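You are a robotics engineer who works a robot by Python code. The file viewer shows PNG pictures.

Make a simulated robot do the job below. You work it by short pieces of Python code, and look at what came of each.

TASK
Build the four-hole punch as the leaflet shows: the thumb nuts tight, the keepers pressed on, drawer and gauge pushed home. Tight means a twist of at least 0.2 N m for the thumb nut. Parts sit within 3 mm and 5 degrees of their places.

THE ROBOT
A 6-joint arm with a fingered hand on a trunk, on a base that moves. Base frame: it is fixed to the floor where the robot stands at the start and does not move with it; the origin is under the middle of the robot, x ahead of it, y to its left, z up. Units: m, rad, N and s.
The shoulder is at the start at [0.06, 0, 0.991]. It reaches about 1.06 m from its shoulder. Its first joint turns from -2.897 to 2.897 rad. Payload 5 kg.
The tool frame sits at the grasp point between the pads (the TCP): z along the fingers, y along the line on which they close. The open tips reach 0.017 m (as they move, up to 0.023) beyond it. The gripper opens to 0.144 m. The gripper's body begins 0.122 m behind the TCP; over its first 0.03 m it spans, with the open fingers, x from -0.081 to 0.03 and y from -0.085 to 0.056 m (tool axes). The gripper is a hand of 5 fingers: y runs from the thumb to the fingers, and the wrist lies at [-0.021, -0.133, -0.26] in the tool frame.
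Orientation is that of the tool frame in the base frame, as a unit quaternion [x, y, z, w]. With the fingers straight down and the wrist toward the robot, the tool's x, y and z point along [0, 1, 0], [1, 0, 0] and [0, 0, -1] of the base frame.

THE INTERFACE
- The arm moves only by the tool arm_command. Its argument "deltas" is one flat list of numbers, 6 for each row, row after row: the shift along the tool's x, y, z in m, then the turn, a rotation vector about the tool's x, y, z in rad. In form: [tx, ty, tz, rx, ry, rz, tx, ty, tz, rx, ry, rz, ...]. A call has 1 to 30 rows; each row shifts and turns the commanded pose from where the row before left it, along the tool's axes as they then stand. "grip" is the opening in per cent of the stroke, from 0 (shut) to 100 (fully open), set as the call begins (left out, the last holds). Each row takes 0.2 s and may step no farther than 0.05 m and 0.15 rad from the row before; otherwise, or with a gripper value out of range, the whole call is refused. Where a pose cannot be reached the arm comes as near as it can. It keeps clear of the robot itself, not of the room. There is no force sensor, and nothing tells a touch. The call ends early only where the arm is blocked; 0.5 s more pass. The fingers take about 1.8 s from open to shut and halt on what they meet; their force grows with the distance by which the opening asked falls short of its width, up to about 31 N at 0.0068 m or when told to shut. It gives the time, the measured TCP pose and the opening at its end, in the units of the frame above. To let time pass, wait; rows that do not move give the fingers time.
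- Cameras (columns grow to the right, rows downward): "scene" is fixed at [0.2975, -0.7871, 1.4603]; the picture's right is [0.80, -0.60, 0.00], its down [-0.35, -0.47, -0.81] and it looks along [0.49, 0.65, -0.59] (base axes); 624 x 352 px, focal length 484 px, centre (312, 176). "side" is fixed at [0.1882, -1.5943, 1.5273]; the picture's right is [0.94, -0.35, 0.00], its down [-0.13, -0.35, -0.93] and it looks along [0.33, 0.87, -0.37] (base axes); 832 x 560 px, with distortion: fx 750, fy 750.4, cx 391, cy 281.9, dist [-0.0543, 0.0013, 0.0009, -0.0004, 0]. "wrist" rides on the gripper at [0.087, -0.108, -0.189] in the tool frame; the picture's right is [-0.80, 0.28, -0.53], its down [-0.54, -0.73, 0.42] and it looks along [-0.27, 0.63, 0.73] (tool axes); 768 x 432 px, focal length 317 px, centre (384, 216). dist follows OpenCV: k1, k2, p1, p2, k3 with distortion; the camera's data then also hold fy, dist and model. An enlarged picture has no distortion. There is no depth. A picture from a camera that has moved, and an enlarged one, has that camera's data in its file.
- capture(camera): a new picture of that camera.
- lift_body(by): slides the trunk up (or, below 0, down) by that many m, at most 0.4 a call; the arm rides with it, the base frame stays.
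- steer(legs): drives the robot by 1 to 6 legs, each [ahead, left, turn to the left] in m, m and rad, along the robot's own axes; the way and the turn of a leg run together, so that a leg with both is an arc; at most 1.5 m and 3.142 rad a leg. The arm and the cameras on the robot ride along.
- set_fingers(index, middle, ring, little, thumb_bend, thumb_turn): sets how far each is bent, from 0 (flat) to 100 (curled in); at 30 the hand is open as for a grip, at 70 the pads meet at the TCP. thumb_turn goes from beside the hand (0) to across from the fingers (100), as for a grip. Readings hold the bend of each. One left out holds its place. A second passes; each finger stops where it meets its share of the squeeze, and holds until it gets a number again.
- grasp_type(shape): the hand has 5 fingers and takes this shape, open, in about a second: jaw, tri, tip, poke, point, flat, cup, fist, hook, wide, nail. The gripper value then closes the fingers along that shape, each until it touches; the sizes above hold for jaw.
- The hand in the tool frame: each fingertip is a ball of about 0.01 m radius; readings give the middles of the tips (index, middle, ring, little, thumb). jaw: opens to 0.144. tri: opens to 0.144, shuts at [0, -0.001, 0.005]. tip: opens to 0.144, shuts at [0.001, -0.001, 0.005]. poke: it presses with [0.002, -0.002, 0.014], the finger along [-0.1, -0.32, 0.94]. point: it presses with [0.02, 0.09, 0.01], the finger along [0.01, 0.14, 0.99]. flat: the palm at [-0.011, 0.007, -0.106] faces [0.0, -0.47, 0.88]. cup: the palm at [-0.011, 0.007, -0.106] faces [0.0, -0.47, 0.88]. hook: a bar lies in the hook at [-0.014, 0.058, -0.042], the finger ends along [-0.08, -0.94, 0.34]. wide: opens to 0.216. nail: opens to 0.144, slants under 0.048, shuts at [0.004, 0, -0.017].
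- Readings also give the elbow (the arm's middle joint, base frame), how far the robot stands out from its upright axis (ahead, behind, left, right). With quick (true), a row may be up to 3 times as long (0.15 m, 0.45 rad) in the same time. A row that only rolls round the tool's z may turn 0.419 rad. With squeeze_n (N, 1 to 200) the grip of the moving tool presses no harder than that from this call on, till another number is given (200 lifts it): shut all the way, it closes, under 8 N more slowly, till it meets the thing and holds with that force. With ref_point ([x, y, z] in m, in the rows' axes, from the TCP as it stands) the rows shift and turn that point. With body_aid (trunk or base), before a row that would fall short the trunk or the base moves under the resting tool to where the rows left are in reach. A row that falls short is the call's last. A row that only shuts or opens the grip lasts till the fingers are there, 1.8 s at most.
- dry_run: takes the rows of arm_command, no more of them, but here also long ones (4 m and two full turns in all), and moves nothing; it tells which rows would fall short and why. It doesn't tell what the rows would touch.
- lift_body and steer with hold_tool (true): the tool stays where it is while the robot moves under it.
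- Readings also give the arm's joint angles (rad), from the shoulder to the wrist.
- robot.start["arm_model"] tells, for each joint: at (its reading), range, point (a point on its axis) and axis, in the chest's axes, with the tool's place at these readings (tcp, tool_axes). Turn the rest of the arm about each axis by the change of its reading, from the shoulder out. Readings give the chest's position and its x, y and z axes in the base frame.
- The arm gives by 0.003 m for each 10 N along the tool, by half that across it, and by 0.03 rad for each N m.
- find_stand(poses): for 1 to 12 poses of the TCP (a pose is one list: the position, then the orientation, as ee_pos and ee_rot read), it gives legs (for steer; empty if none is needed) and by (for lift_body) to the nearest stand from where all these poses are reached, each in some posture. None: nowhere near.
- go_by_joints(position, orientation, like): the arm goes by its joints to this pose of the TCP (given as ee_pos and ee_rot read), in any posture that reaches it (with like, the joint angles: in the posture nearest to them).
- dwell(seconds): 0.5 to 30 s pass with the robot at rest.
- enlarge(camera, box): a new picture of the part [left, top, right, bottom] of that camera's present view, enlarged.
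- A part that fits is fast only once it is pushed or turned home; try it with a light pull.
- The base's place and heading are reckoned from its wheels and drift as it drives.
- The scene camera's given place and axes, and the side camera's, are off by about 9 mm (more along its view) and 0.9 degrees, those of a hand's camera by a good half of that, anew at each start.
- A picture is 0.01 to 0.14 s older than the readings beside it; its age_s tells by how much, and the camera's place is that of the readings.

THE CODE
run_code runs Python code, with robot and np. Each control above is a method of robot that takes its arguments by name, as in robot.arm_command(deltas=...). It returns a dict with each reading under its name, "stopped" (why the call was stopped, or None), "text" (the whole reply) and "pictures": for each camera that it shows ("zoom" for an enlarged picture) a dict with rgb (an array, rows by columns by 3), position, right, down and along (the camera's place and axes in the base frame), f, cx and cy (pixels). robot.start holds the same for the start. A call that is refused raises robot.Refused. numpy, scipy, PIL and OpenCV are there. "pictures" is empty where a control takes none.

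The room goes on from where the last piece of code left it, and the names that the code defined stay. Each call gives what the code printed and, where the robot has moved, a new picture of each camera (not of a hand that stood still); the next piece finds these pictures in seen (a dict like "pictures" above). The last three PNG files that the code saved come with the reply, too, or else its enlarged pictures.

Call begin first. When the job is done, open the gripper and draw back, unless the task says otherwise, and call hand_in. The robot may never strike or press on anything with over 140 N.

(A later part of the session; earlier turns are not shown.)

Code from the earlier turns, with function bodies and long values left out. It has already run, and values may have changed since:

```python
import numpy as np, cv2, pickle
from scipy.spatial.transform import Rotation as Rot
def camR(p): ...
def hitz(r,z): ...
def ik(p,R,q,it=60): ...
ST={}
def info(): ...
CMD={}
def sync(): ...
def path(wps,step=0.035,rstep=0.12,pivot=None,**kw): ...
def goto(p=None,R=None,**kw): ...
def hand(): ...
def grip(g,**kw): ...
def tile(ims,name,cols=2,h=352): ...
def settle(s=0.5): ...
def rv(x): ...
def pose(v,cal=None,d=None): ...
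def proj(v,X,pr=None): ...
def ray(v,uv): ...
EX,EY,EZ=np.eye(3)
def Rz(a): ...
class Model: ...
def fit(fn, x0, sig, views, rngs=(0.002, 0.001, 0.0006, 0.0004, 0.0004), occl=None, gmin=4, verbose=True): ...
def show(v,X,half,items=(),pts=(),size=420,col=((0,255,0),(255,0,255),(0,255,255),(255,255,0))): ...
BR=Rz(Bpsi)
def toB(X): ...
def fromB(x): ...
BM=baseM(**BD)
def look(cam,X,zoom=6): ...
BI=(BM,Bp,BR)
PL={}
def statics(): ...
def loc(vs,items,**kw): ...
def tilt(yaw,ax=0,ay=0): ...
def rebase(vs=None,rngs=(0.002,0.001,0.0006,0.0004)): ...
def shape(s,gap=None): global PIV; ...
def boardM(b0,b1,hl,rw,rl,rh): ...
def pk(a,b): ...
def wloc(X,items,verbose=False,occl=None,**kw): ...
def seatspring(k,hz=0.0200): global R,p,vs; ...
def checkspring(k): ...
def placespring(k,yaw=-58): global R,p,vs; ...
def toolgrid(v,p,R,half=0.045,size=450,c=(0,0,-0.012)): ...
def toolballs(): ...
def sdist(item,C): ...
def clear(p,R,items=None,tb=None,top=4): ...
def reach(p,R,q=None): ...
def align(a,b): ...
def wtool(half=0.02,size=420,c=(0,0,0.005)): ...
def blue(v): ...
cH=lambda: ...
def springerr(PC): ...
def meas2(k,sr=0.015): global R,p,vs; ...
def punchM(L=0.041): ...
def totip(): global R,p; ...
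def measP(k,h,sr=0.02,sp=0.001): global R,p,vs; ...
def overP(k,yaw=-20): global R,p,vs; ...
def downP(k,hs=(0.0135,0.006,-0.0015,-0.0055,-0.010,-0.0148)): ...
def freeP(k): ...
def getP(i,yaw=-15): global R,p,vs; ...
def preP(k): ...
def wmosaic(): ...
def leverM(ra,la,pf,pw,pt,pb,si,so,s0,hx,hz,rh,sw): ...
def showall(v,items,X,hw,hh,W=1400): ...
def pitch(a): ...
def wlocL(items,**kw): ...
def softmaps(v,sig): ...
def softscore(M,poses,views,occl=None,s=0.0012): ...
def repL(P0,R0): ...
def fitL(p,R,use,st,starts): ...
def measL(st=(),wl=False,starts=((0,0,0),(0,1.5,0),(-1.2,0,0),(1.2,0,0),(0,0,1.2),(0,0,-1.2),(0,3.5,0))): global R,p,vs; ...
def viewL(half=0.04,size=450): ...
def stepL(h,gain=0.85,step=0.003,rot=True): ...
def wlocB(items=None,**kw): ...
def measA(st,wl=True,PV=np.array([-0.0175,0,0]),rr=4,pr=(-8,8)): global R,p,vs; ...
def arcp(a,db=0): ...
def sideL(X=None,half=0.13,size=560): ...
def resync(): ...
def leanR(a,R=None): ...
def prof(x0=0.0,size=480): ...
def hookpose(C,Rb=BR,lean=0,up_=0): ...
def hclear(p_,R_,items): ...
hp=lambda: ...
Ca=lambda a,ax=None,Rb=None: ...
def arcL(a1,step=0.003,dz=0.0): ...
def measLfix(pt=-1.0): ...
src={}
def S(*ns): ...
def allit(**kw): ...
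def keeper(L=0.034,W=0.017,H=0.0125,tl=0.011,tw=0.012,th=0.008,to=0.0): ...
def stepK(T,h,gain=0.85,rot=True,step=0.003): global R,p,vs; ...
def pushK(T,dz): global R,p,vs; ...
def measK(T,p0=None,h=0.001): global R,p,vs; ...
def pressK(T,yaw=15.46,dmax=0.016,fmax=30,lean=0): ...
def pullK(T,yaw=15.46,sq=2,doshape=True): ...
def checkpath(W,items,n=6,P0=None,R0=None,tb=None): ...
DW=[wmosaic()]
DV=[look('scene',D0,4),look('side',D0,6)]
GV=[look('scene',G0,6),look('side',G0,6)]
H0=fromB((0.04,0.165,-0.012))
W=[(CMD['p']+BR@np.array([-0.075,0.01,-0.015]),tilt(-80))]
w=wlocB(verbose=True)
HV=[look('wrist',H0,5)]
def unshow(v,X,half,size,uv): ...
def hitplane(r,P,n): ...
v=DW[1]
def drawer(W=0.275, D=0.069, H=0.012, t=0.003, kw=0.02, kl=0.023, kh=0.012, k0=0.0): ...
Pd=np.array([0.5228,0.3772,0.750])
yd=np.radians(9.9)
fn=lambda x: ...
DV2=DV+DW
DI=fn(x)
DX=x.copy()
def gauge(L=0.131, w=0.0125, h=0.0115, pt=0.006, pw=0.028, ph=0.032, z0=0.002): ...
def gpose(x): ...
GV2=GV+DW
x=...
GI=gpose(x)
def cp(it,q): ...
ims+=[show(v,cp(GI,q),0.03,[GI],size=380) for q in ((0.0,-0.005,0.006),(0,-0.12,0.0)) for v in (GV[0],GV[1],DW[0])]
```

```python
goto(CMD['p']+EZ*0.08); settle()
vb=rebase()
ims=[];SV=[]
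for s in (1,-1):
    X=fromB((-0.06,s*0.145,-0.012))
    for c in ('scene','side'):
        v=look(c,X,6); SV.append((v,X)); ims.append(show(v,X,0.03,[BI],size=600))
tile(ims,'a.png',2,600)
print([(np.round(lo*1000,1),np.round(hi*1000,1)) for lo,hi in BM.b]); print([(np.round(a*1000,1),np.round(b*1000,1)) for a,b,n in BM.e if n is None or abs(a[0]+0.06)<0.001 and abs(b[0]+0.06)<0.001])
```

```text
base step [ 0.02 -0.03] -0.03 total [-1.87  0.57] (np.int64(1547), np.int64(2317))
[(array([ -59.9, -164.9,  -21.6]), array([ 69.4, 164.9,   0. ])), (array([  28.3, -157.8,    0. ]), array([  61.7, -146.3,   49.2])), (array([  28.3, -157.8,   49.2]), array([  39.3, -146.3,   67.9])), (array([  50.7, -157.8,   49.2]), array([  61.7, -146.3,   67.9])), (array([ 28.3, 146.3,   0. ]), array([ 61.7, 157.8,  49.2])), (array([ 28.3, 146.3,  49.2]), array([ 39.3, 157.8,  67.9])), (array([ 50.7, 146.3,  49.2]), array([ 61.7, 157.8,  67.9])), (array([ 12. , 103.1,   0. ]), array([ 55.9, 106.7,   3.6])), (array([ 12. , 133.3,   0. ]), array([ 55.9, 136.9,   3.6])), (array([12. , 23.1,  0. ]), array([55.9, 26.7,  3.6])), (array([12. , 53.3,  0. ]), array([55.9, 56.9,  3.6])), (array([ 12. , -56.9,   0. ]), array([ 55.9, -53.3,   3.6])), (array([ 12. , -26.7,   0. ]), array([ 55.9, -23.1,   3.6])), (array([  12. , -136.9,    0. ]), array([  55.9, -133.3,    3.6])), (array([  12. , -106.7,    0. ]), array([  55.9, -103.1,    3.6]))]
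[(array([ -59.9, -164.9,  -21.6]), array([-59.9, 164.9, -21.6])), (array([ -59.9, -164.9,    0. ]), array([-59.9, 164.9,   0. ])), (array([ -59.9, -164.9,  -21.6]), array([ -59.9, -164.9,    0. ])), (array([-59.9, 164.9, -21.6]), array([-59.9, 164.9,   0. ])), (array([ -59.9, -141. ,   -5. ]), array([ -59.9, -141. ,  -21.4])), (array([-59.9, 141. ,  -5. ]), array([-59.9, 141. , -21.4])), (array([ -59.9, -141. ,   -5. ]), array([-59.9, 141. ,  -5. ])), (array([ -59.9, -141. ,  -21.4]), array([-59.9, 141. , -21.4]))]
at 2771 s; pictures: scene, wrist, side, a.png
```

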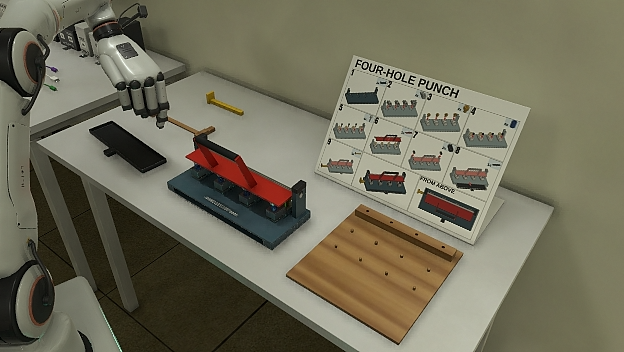

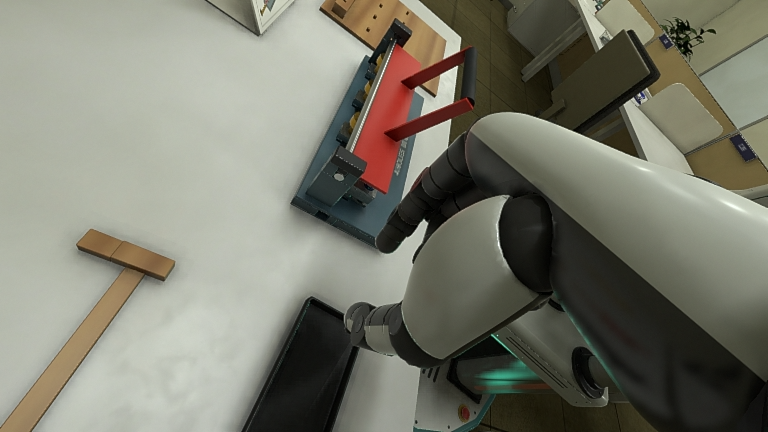

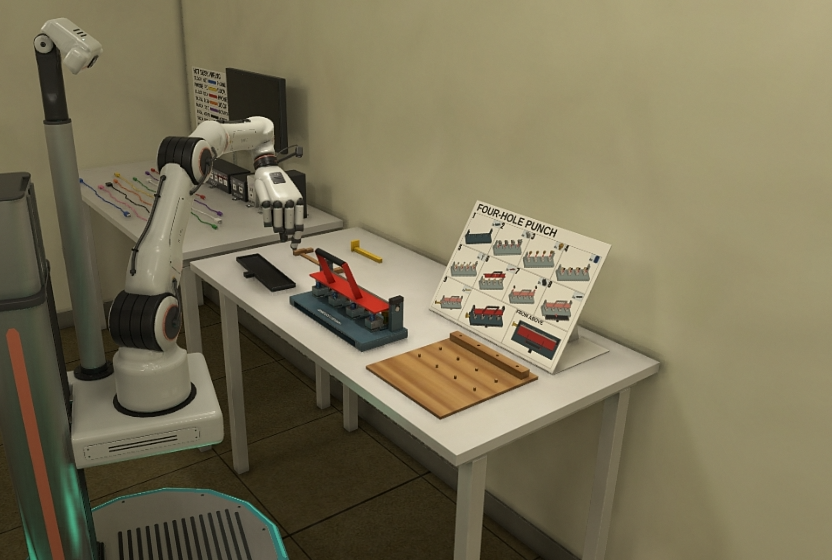

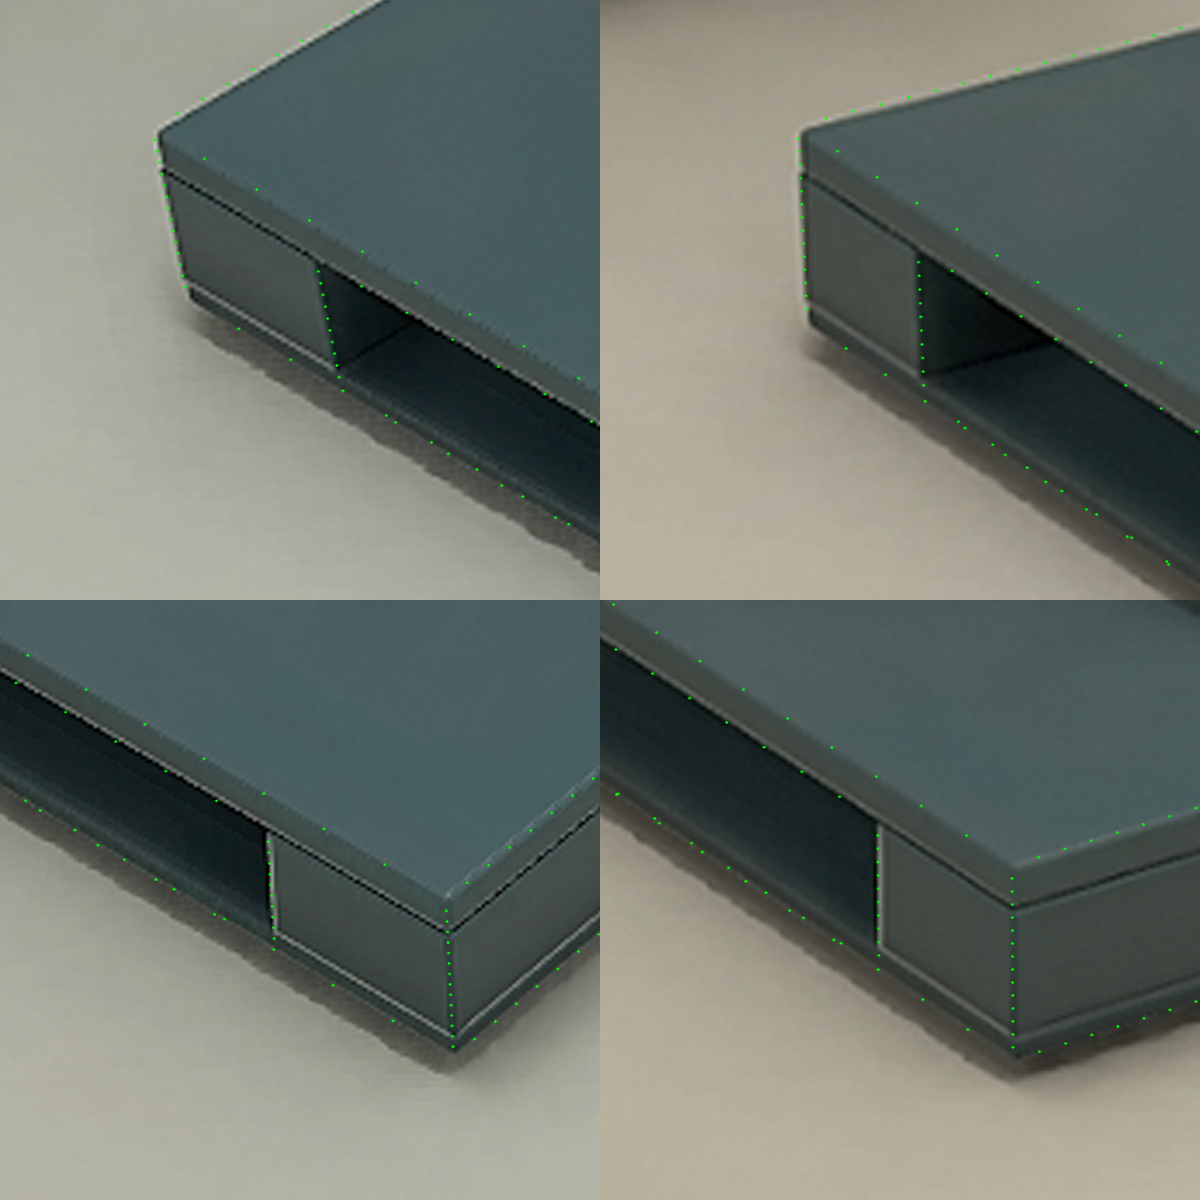

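```python
print(sorted(src.keys()))
cam=np.array([0.1882,-1.5943,1.5273]); P=np.array([0.74,0.28,0.99])
d=P-cam; d/=np.linalg.norm(d); zz=-EZ-d*(d@-EZ); zz/=np.linalg.norm(zz); Rv=np.c_[d,np.cross(zz,d),zz]
W=[(CMD['p']+EZ*0.06,CMD['R']),(P,Rv)]; checkpath(W,allit()); path(W); shape('nail')
def prof2(x0=0.003,size=600):
    X=ST['p']+ST['R']@np.array([x0,0.0,-0.015]); v=look('side',X,6)
    pts=[ST['p']+ST['R']@np.array([x0,y,z]) for y in np.arange(-0.03,0.031,0.01) for z in np.arange(-0.04,0.011,0.01)]
    return show(v,X,0.04,[],pts=pts,size=size)
ims=[]
for w_ in (0.034,0.027,0.020):
    grip(w_/0.144*100,squeeze_n=31); settle(0.8); hand(); ims.append(prof2())
    X=ST['p']+ST['R']@np.array([0,0.0,-0.012]); ims.append(show(look('wrist',X,3),X,0.04,[],size=600))
tile(ims[0::2]+ims[1::2],'a.png',3,500)
```

```text
['Model', 'Rdown', 'Rz', 'align', 'balls', 'baseM', 'camR', 'clear', 'coarse', 'correct', 'disc', 'edgesearch', 'err', 'fimg', 'fingermask', 'fit', 'fitL', 'fitpart', 'fk', 'goto', 'grads', 'gray', 'grip', 'hand', 'headM', 'heldpose', 'hitz', 'ik', 'info', 'inview', 'leverM', 'loc', 'look', 'look3', 'lowerR', 'match', 'measL', 'measure', 'ncc', 'nutPoly', 'nutlook', 'nutphase', 'nutpose', 'overpoint', 'path', 'pinch', 'pose', 'precise', 'proj', 'proj0', 'ray', 'ray0', 'reach', 'rect', 'rel', 'repL', 'report', 'rodr', 'rows_to', 'rv', 'save', 'score', 'sdist', 'send', 'setgap', 'sethold', 'settle', 'shiftmap', 'shot', 'show', 'softmaps', 'softscore', 'statics', 'stitch', 'stroke', 'sync', 'tile', 'tilt', 'tipgap', 'tipsW', 'toolballs', 'toolfor', 'tri_rays', 'unit', 'upd', 'upright', 'view', 'vispts', 'wloc', 'yaw_of']
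(72.8, 'kL', (1, 47, -10)) err 0.0000 [-0.99  0.57  0.    1.   -1.66  2.73  1.09]
(106.6, 'kL', (1, 33, 5)) err 0.0000 [-0.89  0.7   0.    0.69 -1.39  2.06  0.29]
w 0.0337 bend [71.0, 93.0, 95.0, 96.0, 48.0, 100.0] idx [0.0025, 0.027, -0.0161] mid [-0.0131, -0.0046, -0.0667] th [0.0022, -0.0278, -0.0174]
w 0.025 bend [72.0, 93.0, 95.0, 96.0, 48.0, 100.0] idx [0.003, 0.0221, -0.016] mid [-0.0115, -0.0059, -0.0671] th [0.0031, -0.0255, -0.0189]
w 0.0187 bend [72.0, 93.0, 95.0, 96.0, 48.0, 100.0] idx [0.0039, 0.0207, -0.0162] mid [-0.0125, -0.0053, -0.0671] th [0.0033, -0.0219, -0.018]
at 2782 s; pictures: scene, wrist, side, a.png
```

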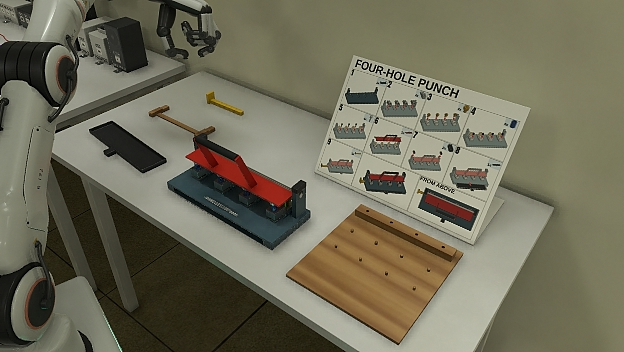

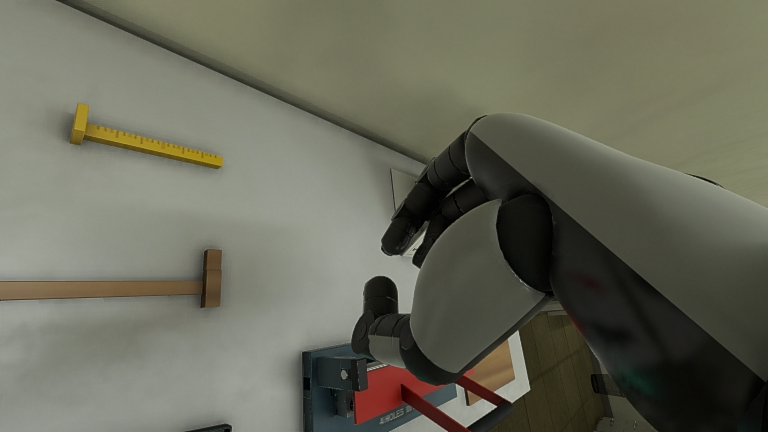

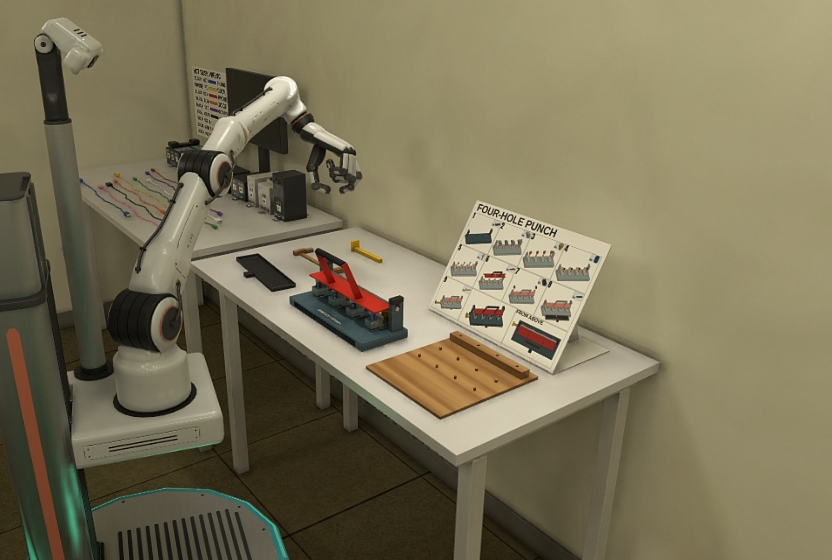

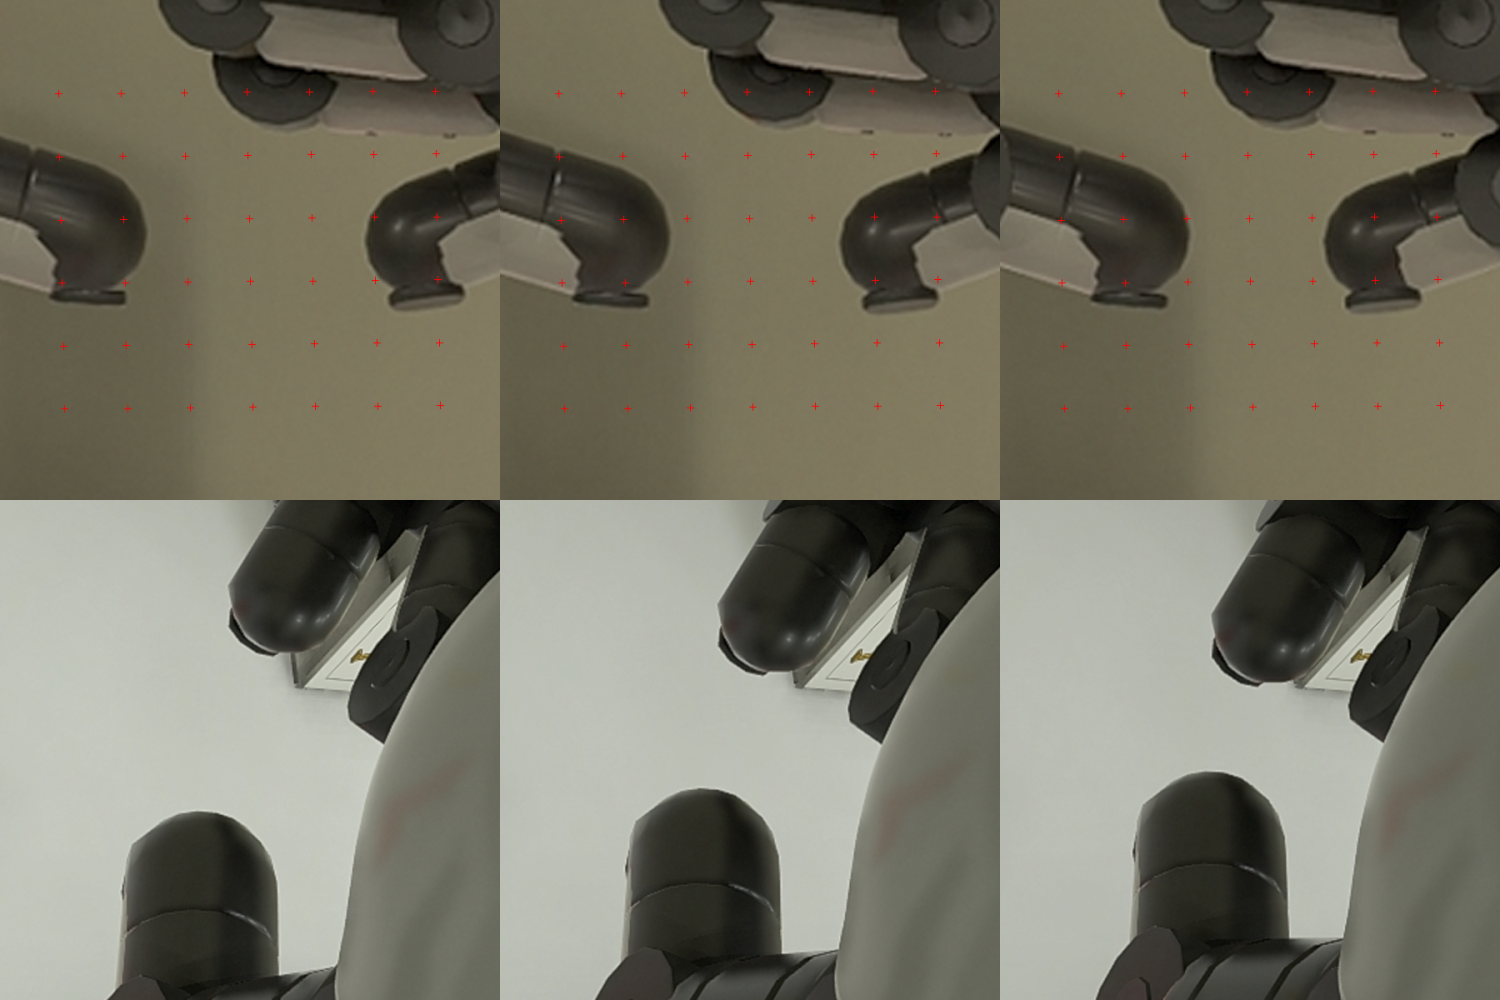

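```python
ODO=dict(R=np.eye(3),t=np.zeros(3))
def upd(r):
    ST['r']=r; ST['p']=ODO['R']@np.array(r['ee_pos'],float)+ODO['t']; ST['R']=ODO['R']@Rot.from_quat(r['ee_rot']).as_matrix()
    if r.get('stopped'): print('STOPPED:',r['stopped'])
    return r
def shot(cam,box):
    p=robot.enlarge(camera=cam,box=[int(round(b)) for b in box])['pictures']['zoom']
    v={k:p[k] for k in ('f','cx','cy')}; v['rgb']=np.asarray(p['rgb']).astype(np.uint8); v['cam']=cam
    v['p0']=np.array(p['position'],float); v['R0']=camR(p); v['t']=ST['r']['t']
    if cam=='wrist': v['p0']=ODO['R']@v['p0']+ODO['t']; v['R0']=ODO['R']@v['R0']
    v['tcp']=ST['p'].copy(); v['tR']=ST['R'].copy(); v['cmd']=(CMD['p'].copy(),CMD['R'].copy()); v['q']=list(ST['r']['joint angles'])
    return v
def reach(p,R,q=None):
    h=ST['r']['robot x, y, heading'][2]; Rc=ODO['R']@Rz(h); c=ODO['R']@np.array(ST['r']['chest position'])+ODO['t']
    return ik(Rc.T@(np.array(p)-c),Rc.T@R,ST['r']['joint angles'] if q is None else q,it=150)
print(ST['r']['robot x, y, heading'])
W=[(np.array([0.70,0.05,1.02]),tilt(10))]; checkpath(W,allit()); path(W); settle()
v0=shot('scene',[0,0,104,58]); print(v0['p0'],v0['R0'][:,2])
r=upd(robot.steer(legs=[[-0.072,0.260,0.0]])); settle(1); sync(); info(); print(ST['r']['robot x, y, heading'])
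v0=shot('scene',[0,0,104,58]); print(v0['p0'],v0['R0'][:,2])
```

```text
[0.1483, -0.1466, 0.001]
(105.9, 'lever', (3, -22, -18)) err 0.0000 [-0.39 -0.17  0.    1.75 -0.46  1.09 -0.02]
[ 0.2975 -0.7871  1.4603] [ 0.4856  0.646  -0.5889]
t 2787.7 p [0.6309 0.3087 1.019 ] yaw 9.98 z [-0.0002  0.0028 -1.    ] w 0.0187 q [-0.398, -0.166, 0.0, 1.747, -0.457, 1.091, -0.017] chest [0.0827, 0.1118, 0.8889]
[0.0801, 0.1105, 0.003]
[ 0.2975 -0.7871  1.4603] [ 0.4856  0.646  -0.5889]
at 2788 s; pictures: scene, wrist, side, 7380_zoom.png, 7383_zoom.png
```

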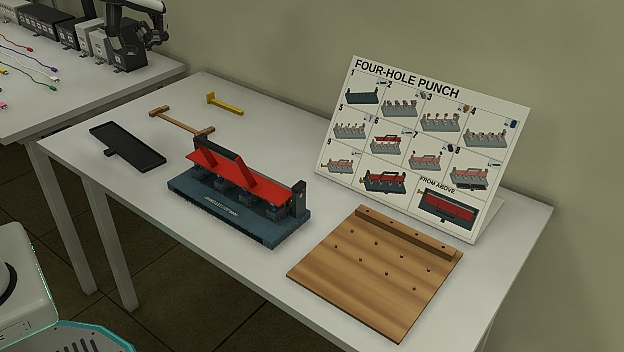

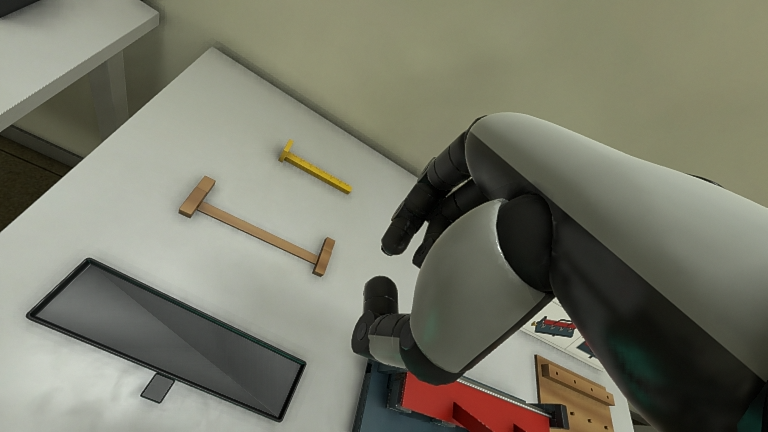

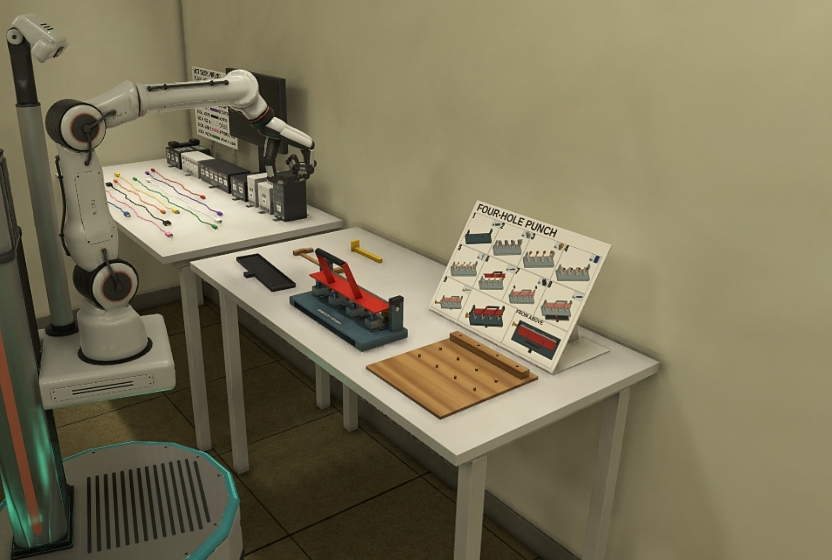

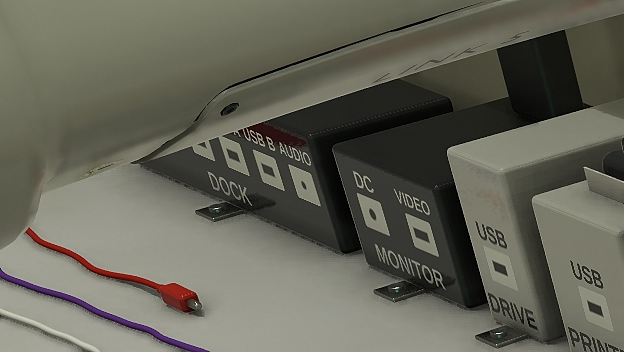

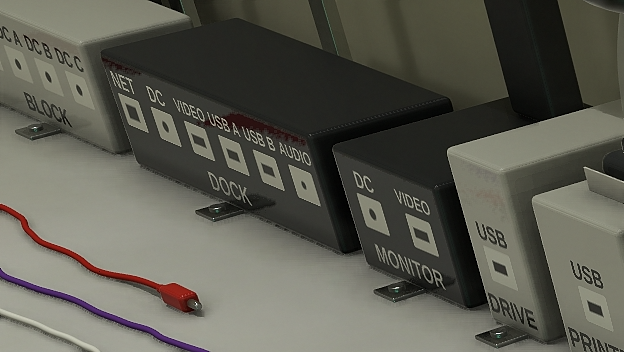

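```python
def regview():
    settle(); v=wmosaic(); 
    d=loc([v],statics()+[DI],sp=0.006,sr=0.006,rngs=(0.008,0.006,0.004,0.003,0.002,0.001,0.0006,0.0004))
    return v,ST['p'].copy(),d
RG=[]
for P,y in ((fromB((-0.10,-0.06,0.20)),15.46),(fromB((-0.135,-0.05,0.06)),15.46),(fromB((-0.135,0.10,0.05)),15.46),(fromB((-0.10,0.30,0.06)),10)):
    W=[(P,tilt(y))]; checkpath(W,allit()); path(W); RG.append(regview())
tile([show(g[0],fromB((-0.04,l,0.0)),0.16,[BI,PL['lever']],size=600) for g,l in zip(RG,(0.02,0.02,0.1,0.3))],'a.png',2,600)
```

```text
(58.3, 'lever', (4, 21, -16)) err 0.0000 [ 0.65 -0.1   0.    1.8   0.21  1.29 -1.46]
 loc d [-1.6   2.58 -0.12] [ 0.07  0.02 -0.05] 1032/1540
(20.5, 'lever', (5, 47, -42)) err 0.0000 [ 0.71 -0.1   0.    2.15  0.47  0.99 -1.67]
 loc d [-2.51  2.25 -1.51] [0.07 0.2  0.03] 921/1390
(37.5, 'lever', (-60, 35, -100)) err 0.0000 [ 0.4  -0.43  0.    2.45  0.42  0.8  -1.28]
 loc d [-1.57  3.31  0.72] [ 0.07 -0.    0.01] 761/1048
(34.7, 'lever', (-60, 35, -100)) err 0.0000 [-0.44 -0.51  0.    2.48 -0.47  0.66  0.3 ]
would fall short: row 1, 2, 3, 4, 5, 6 (row 1: the arm would meet the robot's body; short by 0.011 m and 0.0 rad; the last pose is in reach with the trunk moved by 0.05 m; with body_aid the robot looks for a place from which the rows are in reach)
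fingertips at the last pose, as now bent (base frame): [[0.518, 0.271, 0.85], [0.495, 0.251, 0.901], [0.494, 0.227, 0.913], [0.495, 0.211, 0.922], [0.476, 0.262, 0.852]]
Traceback (most recent call last):
  File "code230", line 7, in <module>
    W=[(P,tilt(y))]; checkpath(W,allit()); path(W); RG.append(regview())
                                           ~~~~^^^
RuntimeError: dry run fails
at 2796 s; pictures: scene, wrist, side, 7409_zoom.png, 7410_zoom.png, 7411_zoom.png
```

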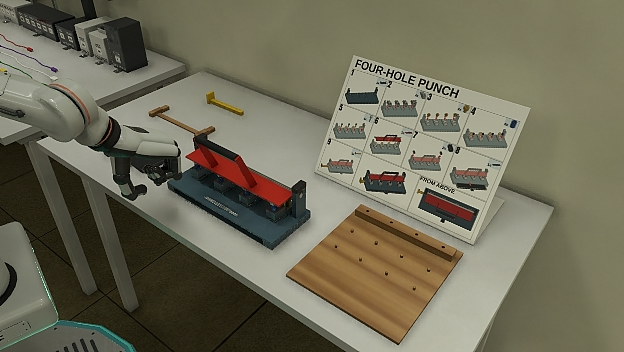

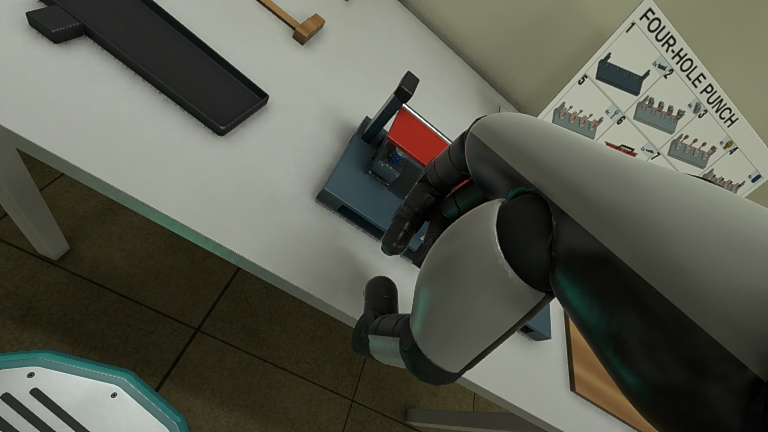

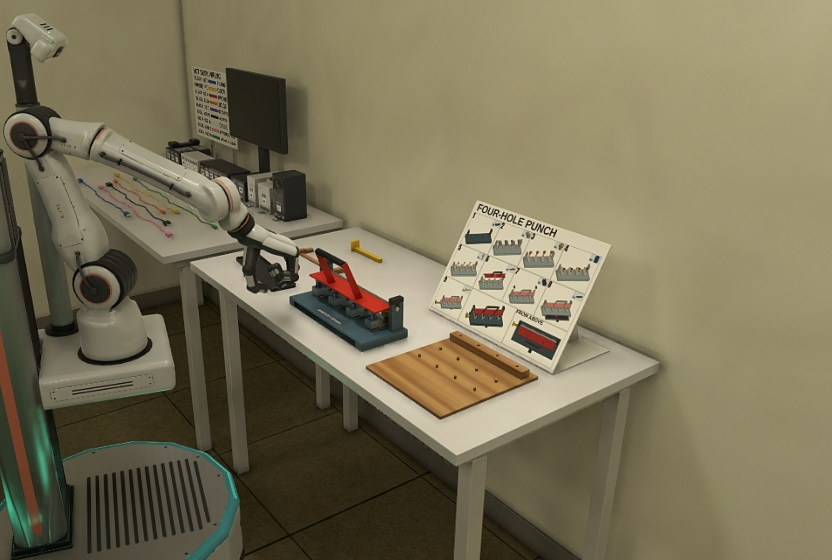

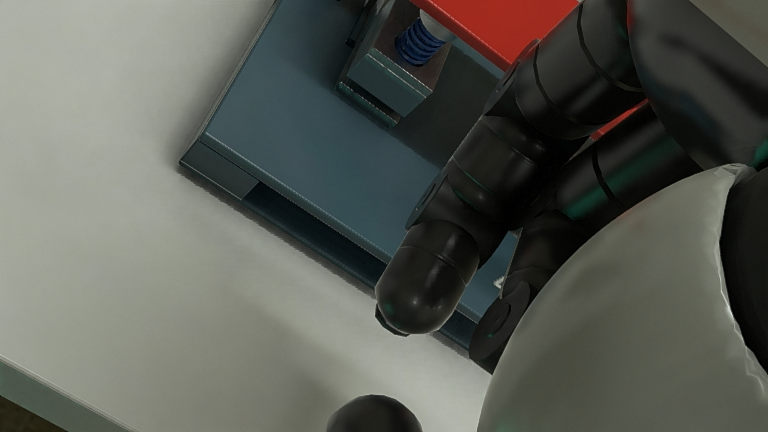

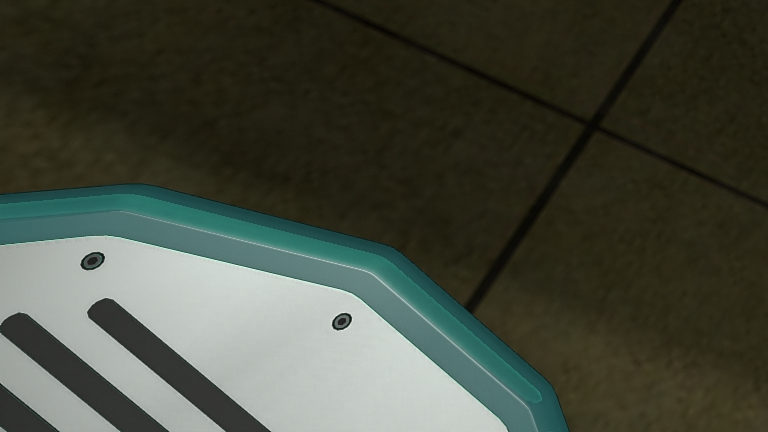

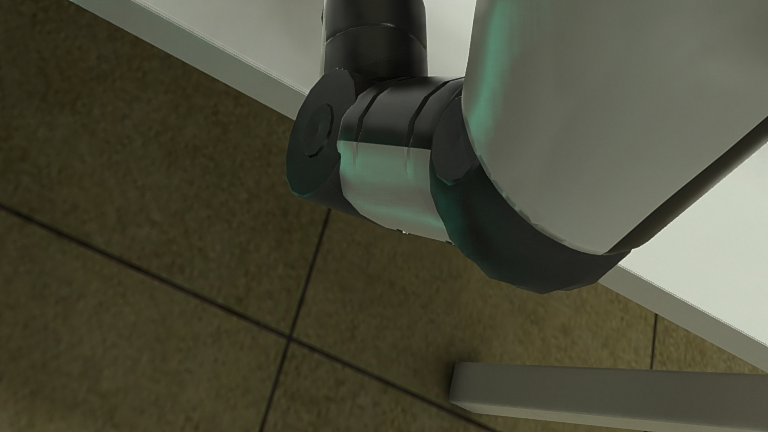

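```python
r=upd(robot.steer(legs=[[-0.135,-0.037,0.0]])); settle(1); sync(); info(); print(ST['r']['robot x, y, heading'])
RG=[]
for P,y in ((fromB((-0.145,0.10,0.05)),15.46),(fromB((-0.145,-0.04,0.05)),15.46),(fromB((-0.145,0.04,0.02)),15.46),(fromB((-0.12,0.26,0.06)),10)):
    W=[(P,tilt(y))]; checkpath(W,allit()); path(W); RG.append(regview())
tile([show(g[0],fromB((-0.04,l,0.0)),0.16,[BI,PL['lever'],DI],size=600) for g,l in zip(RG,(0.1,0.02,0.1,0.3))],'a.png',2,600)
```

```text
t 2798.0 p [0.385  0.0253 0.8222] yaw 15.60 z [ 0.  0. -1.] w 0.0187 q [0.396, -0.431, 0.0, 2.454, 0.424, 0.798, -1.283] chest [-0.0505, 0.074, 0.8893]
[-0.0491, 0.0721, 0.003]
(47.5, 'lever', (-60, 35, -100)) err 0.0000 [ 0.19 -0.1   0.    2.17  0.38  0.63 -1.01]
 loc d [-3.61  2.23 -0.41] [-0.03  0.05 -0.05] 738/1049
(47.5, 'lever', (-60, 35, -100)) err 0.0000 [ 0.47  0.11  0.    1.93  0.46  0.82 -1.38]
 loc d [-3.14  3.38  1.49] [0.02 0.15 0.08] 893/1354
(47.7, 'lever', (-25, 35, -100)) err 0.0000 [ 0.32  0.02  0.    2.12  0.53  0.64 -1.27]
 loc d [-3.31  3.37  0.02] [ 0.08  0.01 -0.06] 855/1226
(42.9, 'lever', (-60, 35, -100)) err 0.0000 [-0.28 -0.16  0.    2.2  -0.28  0.54  0.08]
 loc d [-1.36  3.18 -4.23] [ 0.06 -0.63 -0.16] 199/267
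at 2805 s; pictures: scene, wrist, side, a.png
```

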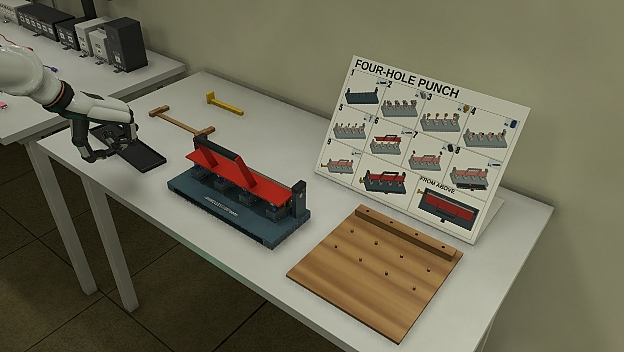

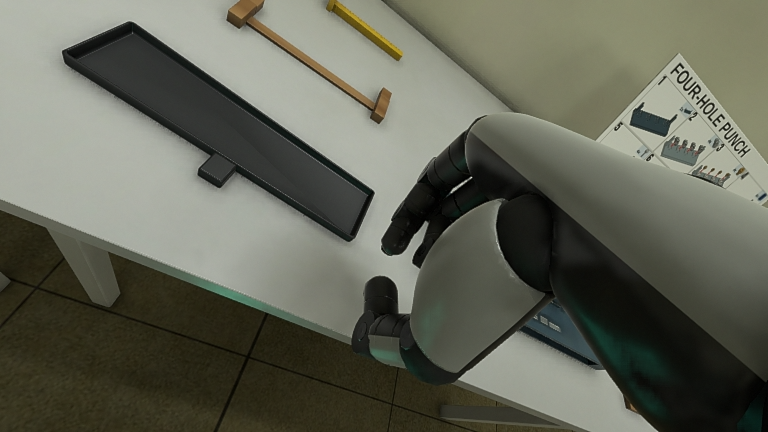

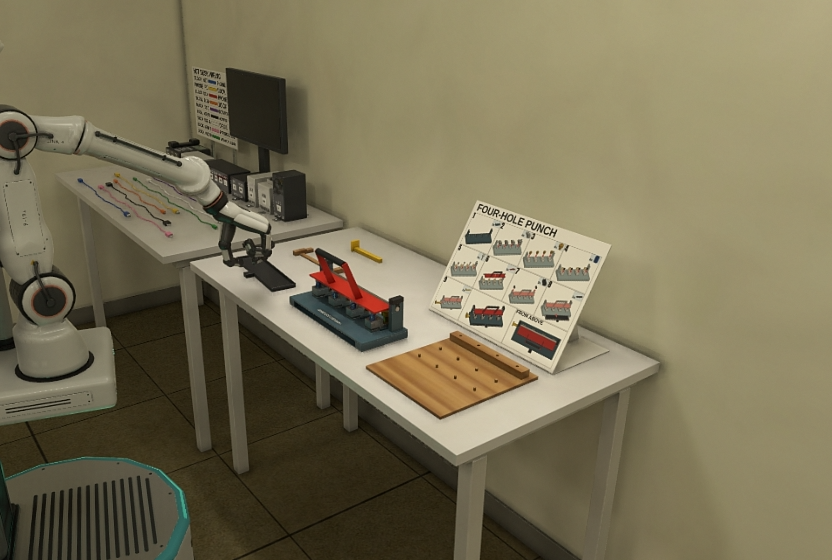

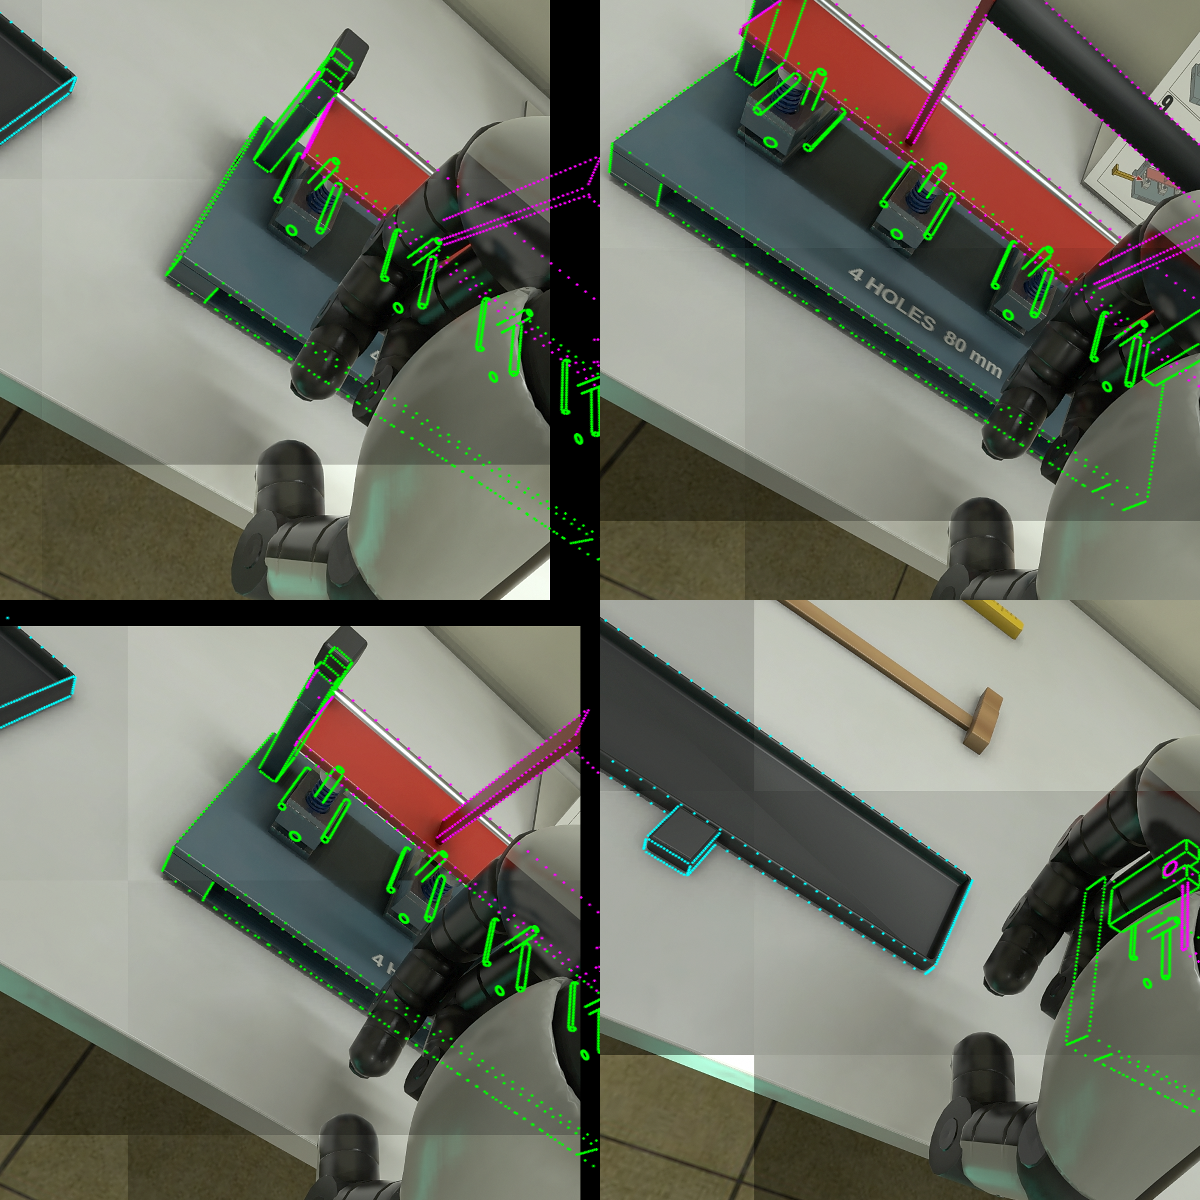

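```python
ODO['t']=np.array([-0.0033,0.0031,0.0]); settle(); sync()
for g in RG: g[0]['d0']=g[2]
Rd=DI[2]; yd=np.degrees(np.arctan2(Rd[1,0],Rd[0,0]))
W=[(cp(DI,(-0.01,-0.03,0.04)),tilt(yd))]; checkpath(W,allit(d=DI)); path(W); settle()
X=cp(DI,(0,0,0.006)); w=[look('wrist',X,4),wmosaic()]
d=loc(w,[DI],sp=0.001,sr=0.001)
DV3=[look('scene',cp(DI,(0.035,y,0.006)),6) for y in (-0.1,0.1)]+[look('side',cp(DI,(0.035,0,0.006)),6)]
Xr=cp(DI,(0.01,-0.135,0.006)); Xl=cp(DI,(0.06,0.135,0.006)); vl=look('wrist',Xl,6); vl['d']=d
tile([show(w[0],X,0.03,[DI],size=600),show(w[0],X,0.03,[],size=600),show(vl,Xl,0.025,[DI],size=600),show(DV3[1],Xl,0.025,[DI],size=600)],'a.png',2,600)
```

```text
(32.1, 'd', (4, 21, -16)) err 0.0000 [-0.53  0.11  0.    2.02 -0.65  0.51  0.63]
 loc d [-0.75 -1.11 -0.2 ] [ 0.01 -0.01 -0.  ] 190/308
at 2808 s; pictures: scene, wrist, side, a.png
```

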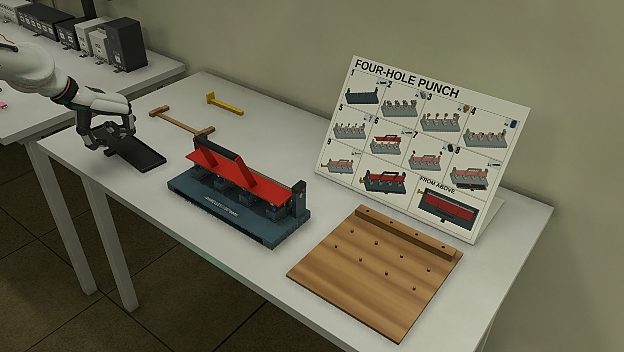

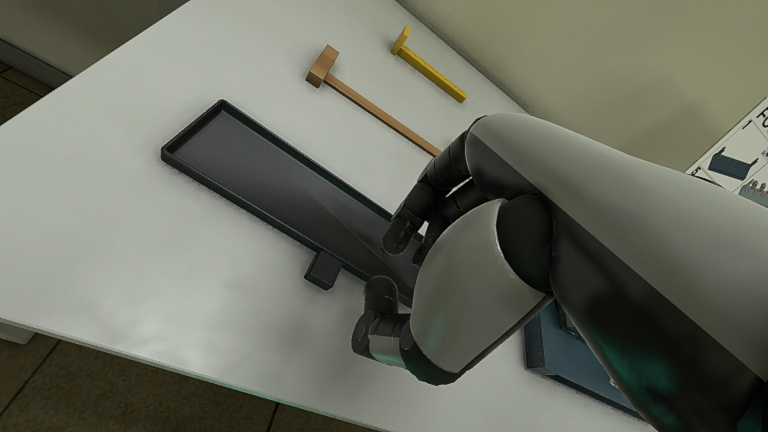

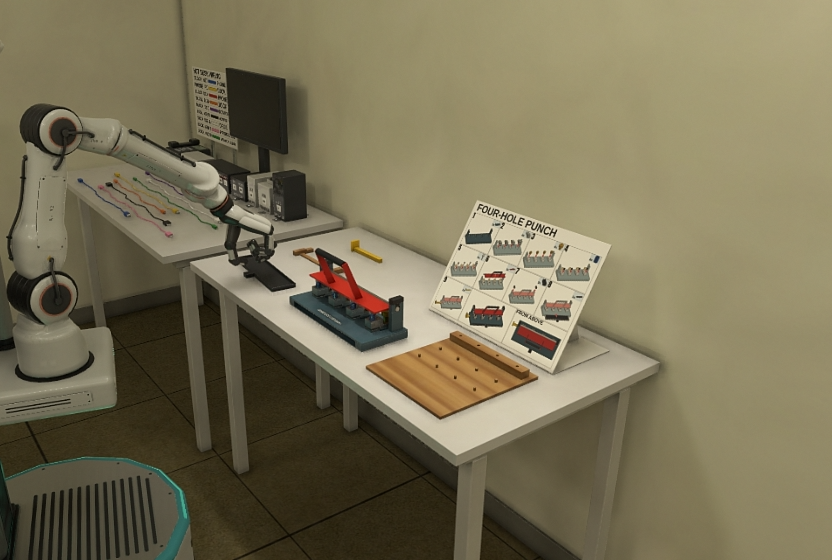

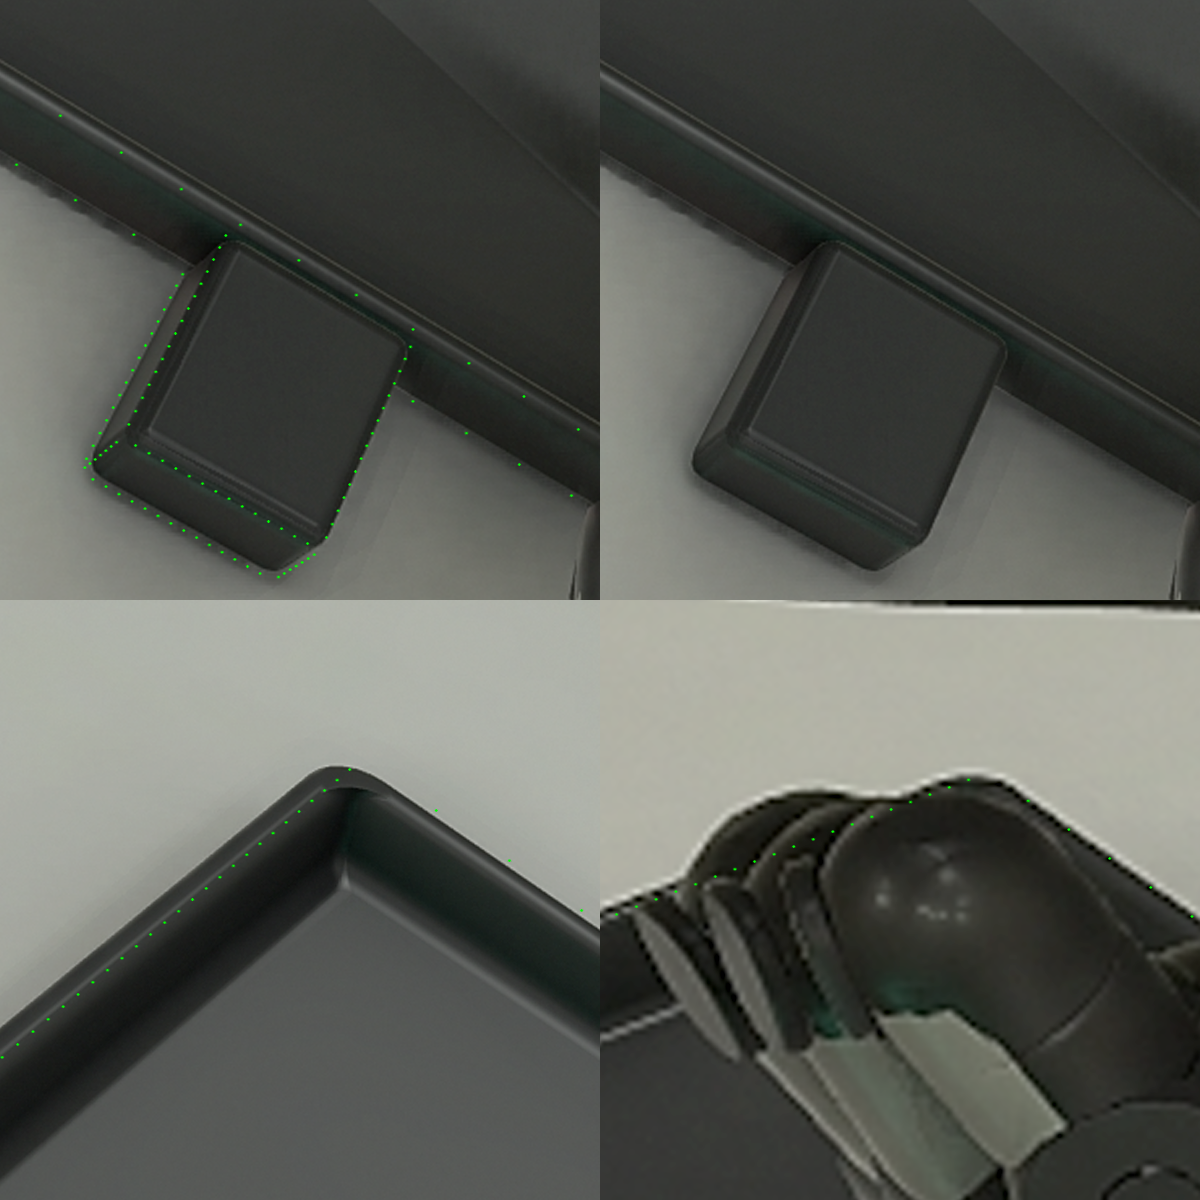

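```python
st0=dict(tp=ST['tp'].copy(),tR=ST['tR'].copy())
for v in DW: loc([v],statics(),sp=0.001,sr=0.0015)
ST.update(st0)
use=DV+DW+[RG[0][0],RG[2][0]]
fn=lambda x:(drawer(x[3],x[4],x[5],0.003,*x[6:10]),np.array([x[0],x[1],0.750]),Rz(x[2]))
x=fit(fn,np.r_[DX[:3],0.2795,0.070,0.012,0.0205,0.024,0.0105,0.0008],np.r_[0.001,0.001,0.005,[0.001]*7],use,rngs=(0.0015,0.001,0.0007,0.0005),occl=statics())
print(x[:2],np.degrees(x[2]),(x[3:]*1000).round(2)); DI=fn(x); DX=x.copy()
ims=[show(v,cp(DI,q),0.022,[DI],size=380) for q in ((0.0,0.137,0.006),(0.068,0.137,0.006),(0.0,-0.137,0.006),(0.068,-0.137,0.006)) for v in (DV[0],DV[1],DW[1])]
tile(ims,'a.png',3,380)
```

```text
loc d [ 0.85  0.54 -1.01] [0.01 0.12 0.05] 580/836
 loc d [ 0.89  0.58 -0.19] [ 0.01 -0.03  0.02] 87/111
 fit [('scene', '121/347', 0.3), ('side', '119/345', 0.33), ('wrist', '77/140', 0.16), ('wrist', '143/284', 0.22), ('wrist', '153/244', 0.11), ('wrist', '52/119', 0.37)]
[0.5245 0.3783] 9.635244173963825 [277.91  70.44  12.61  21.01  24.47  10.74   0.84]
at 2808 s; pictures: a.png
```

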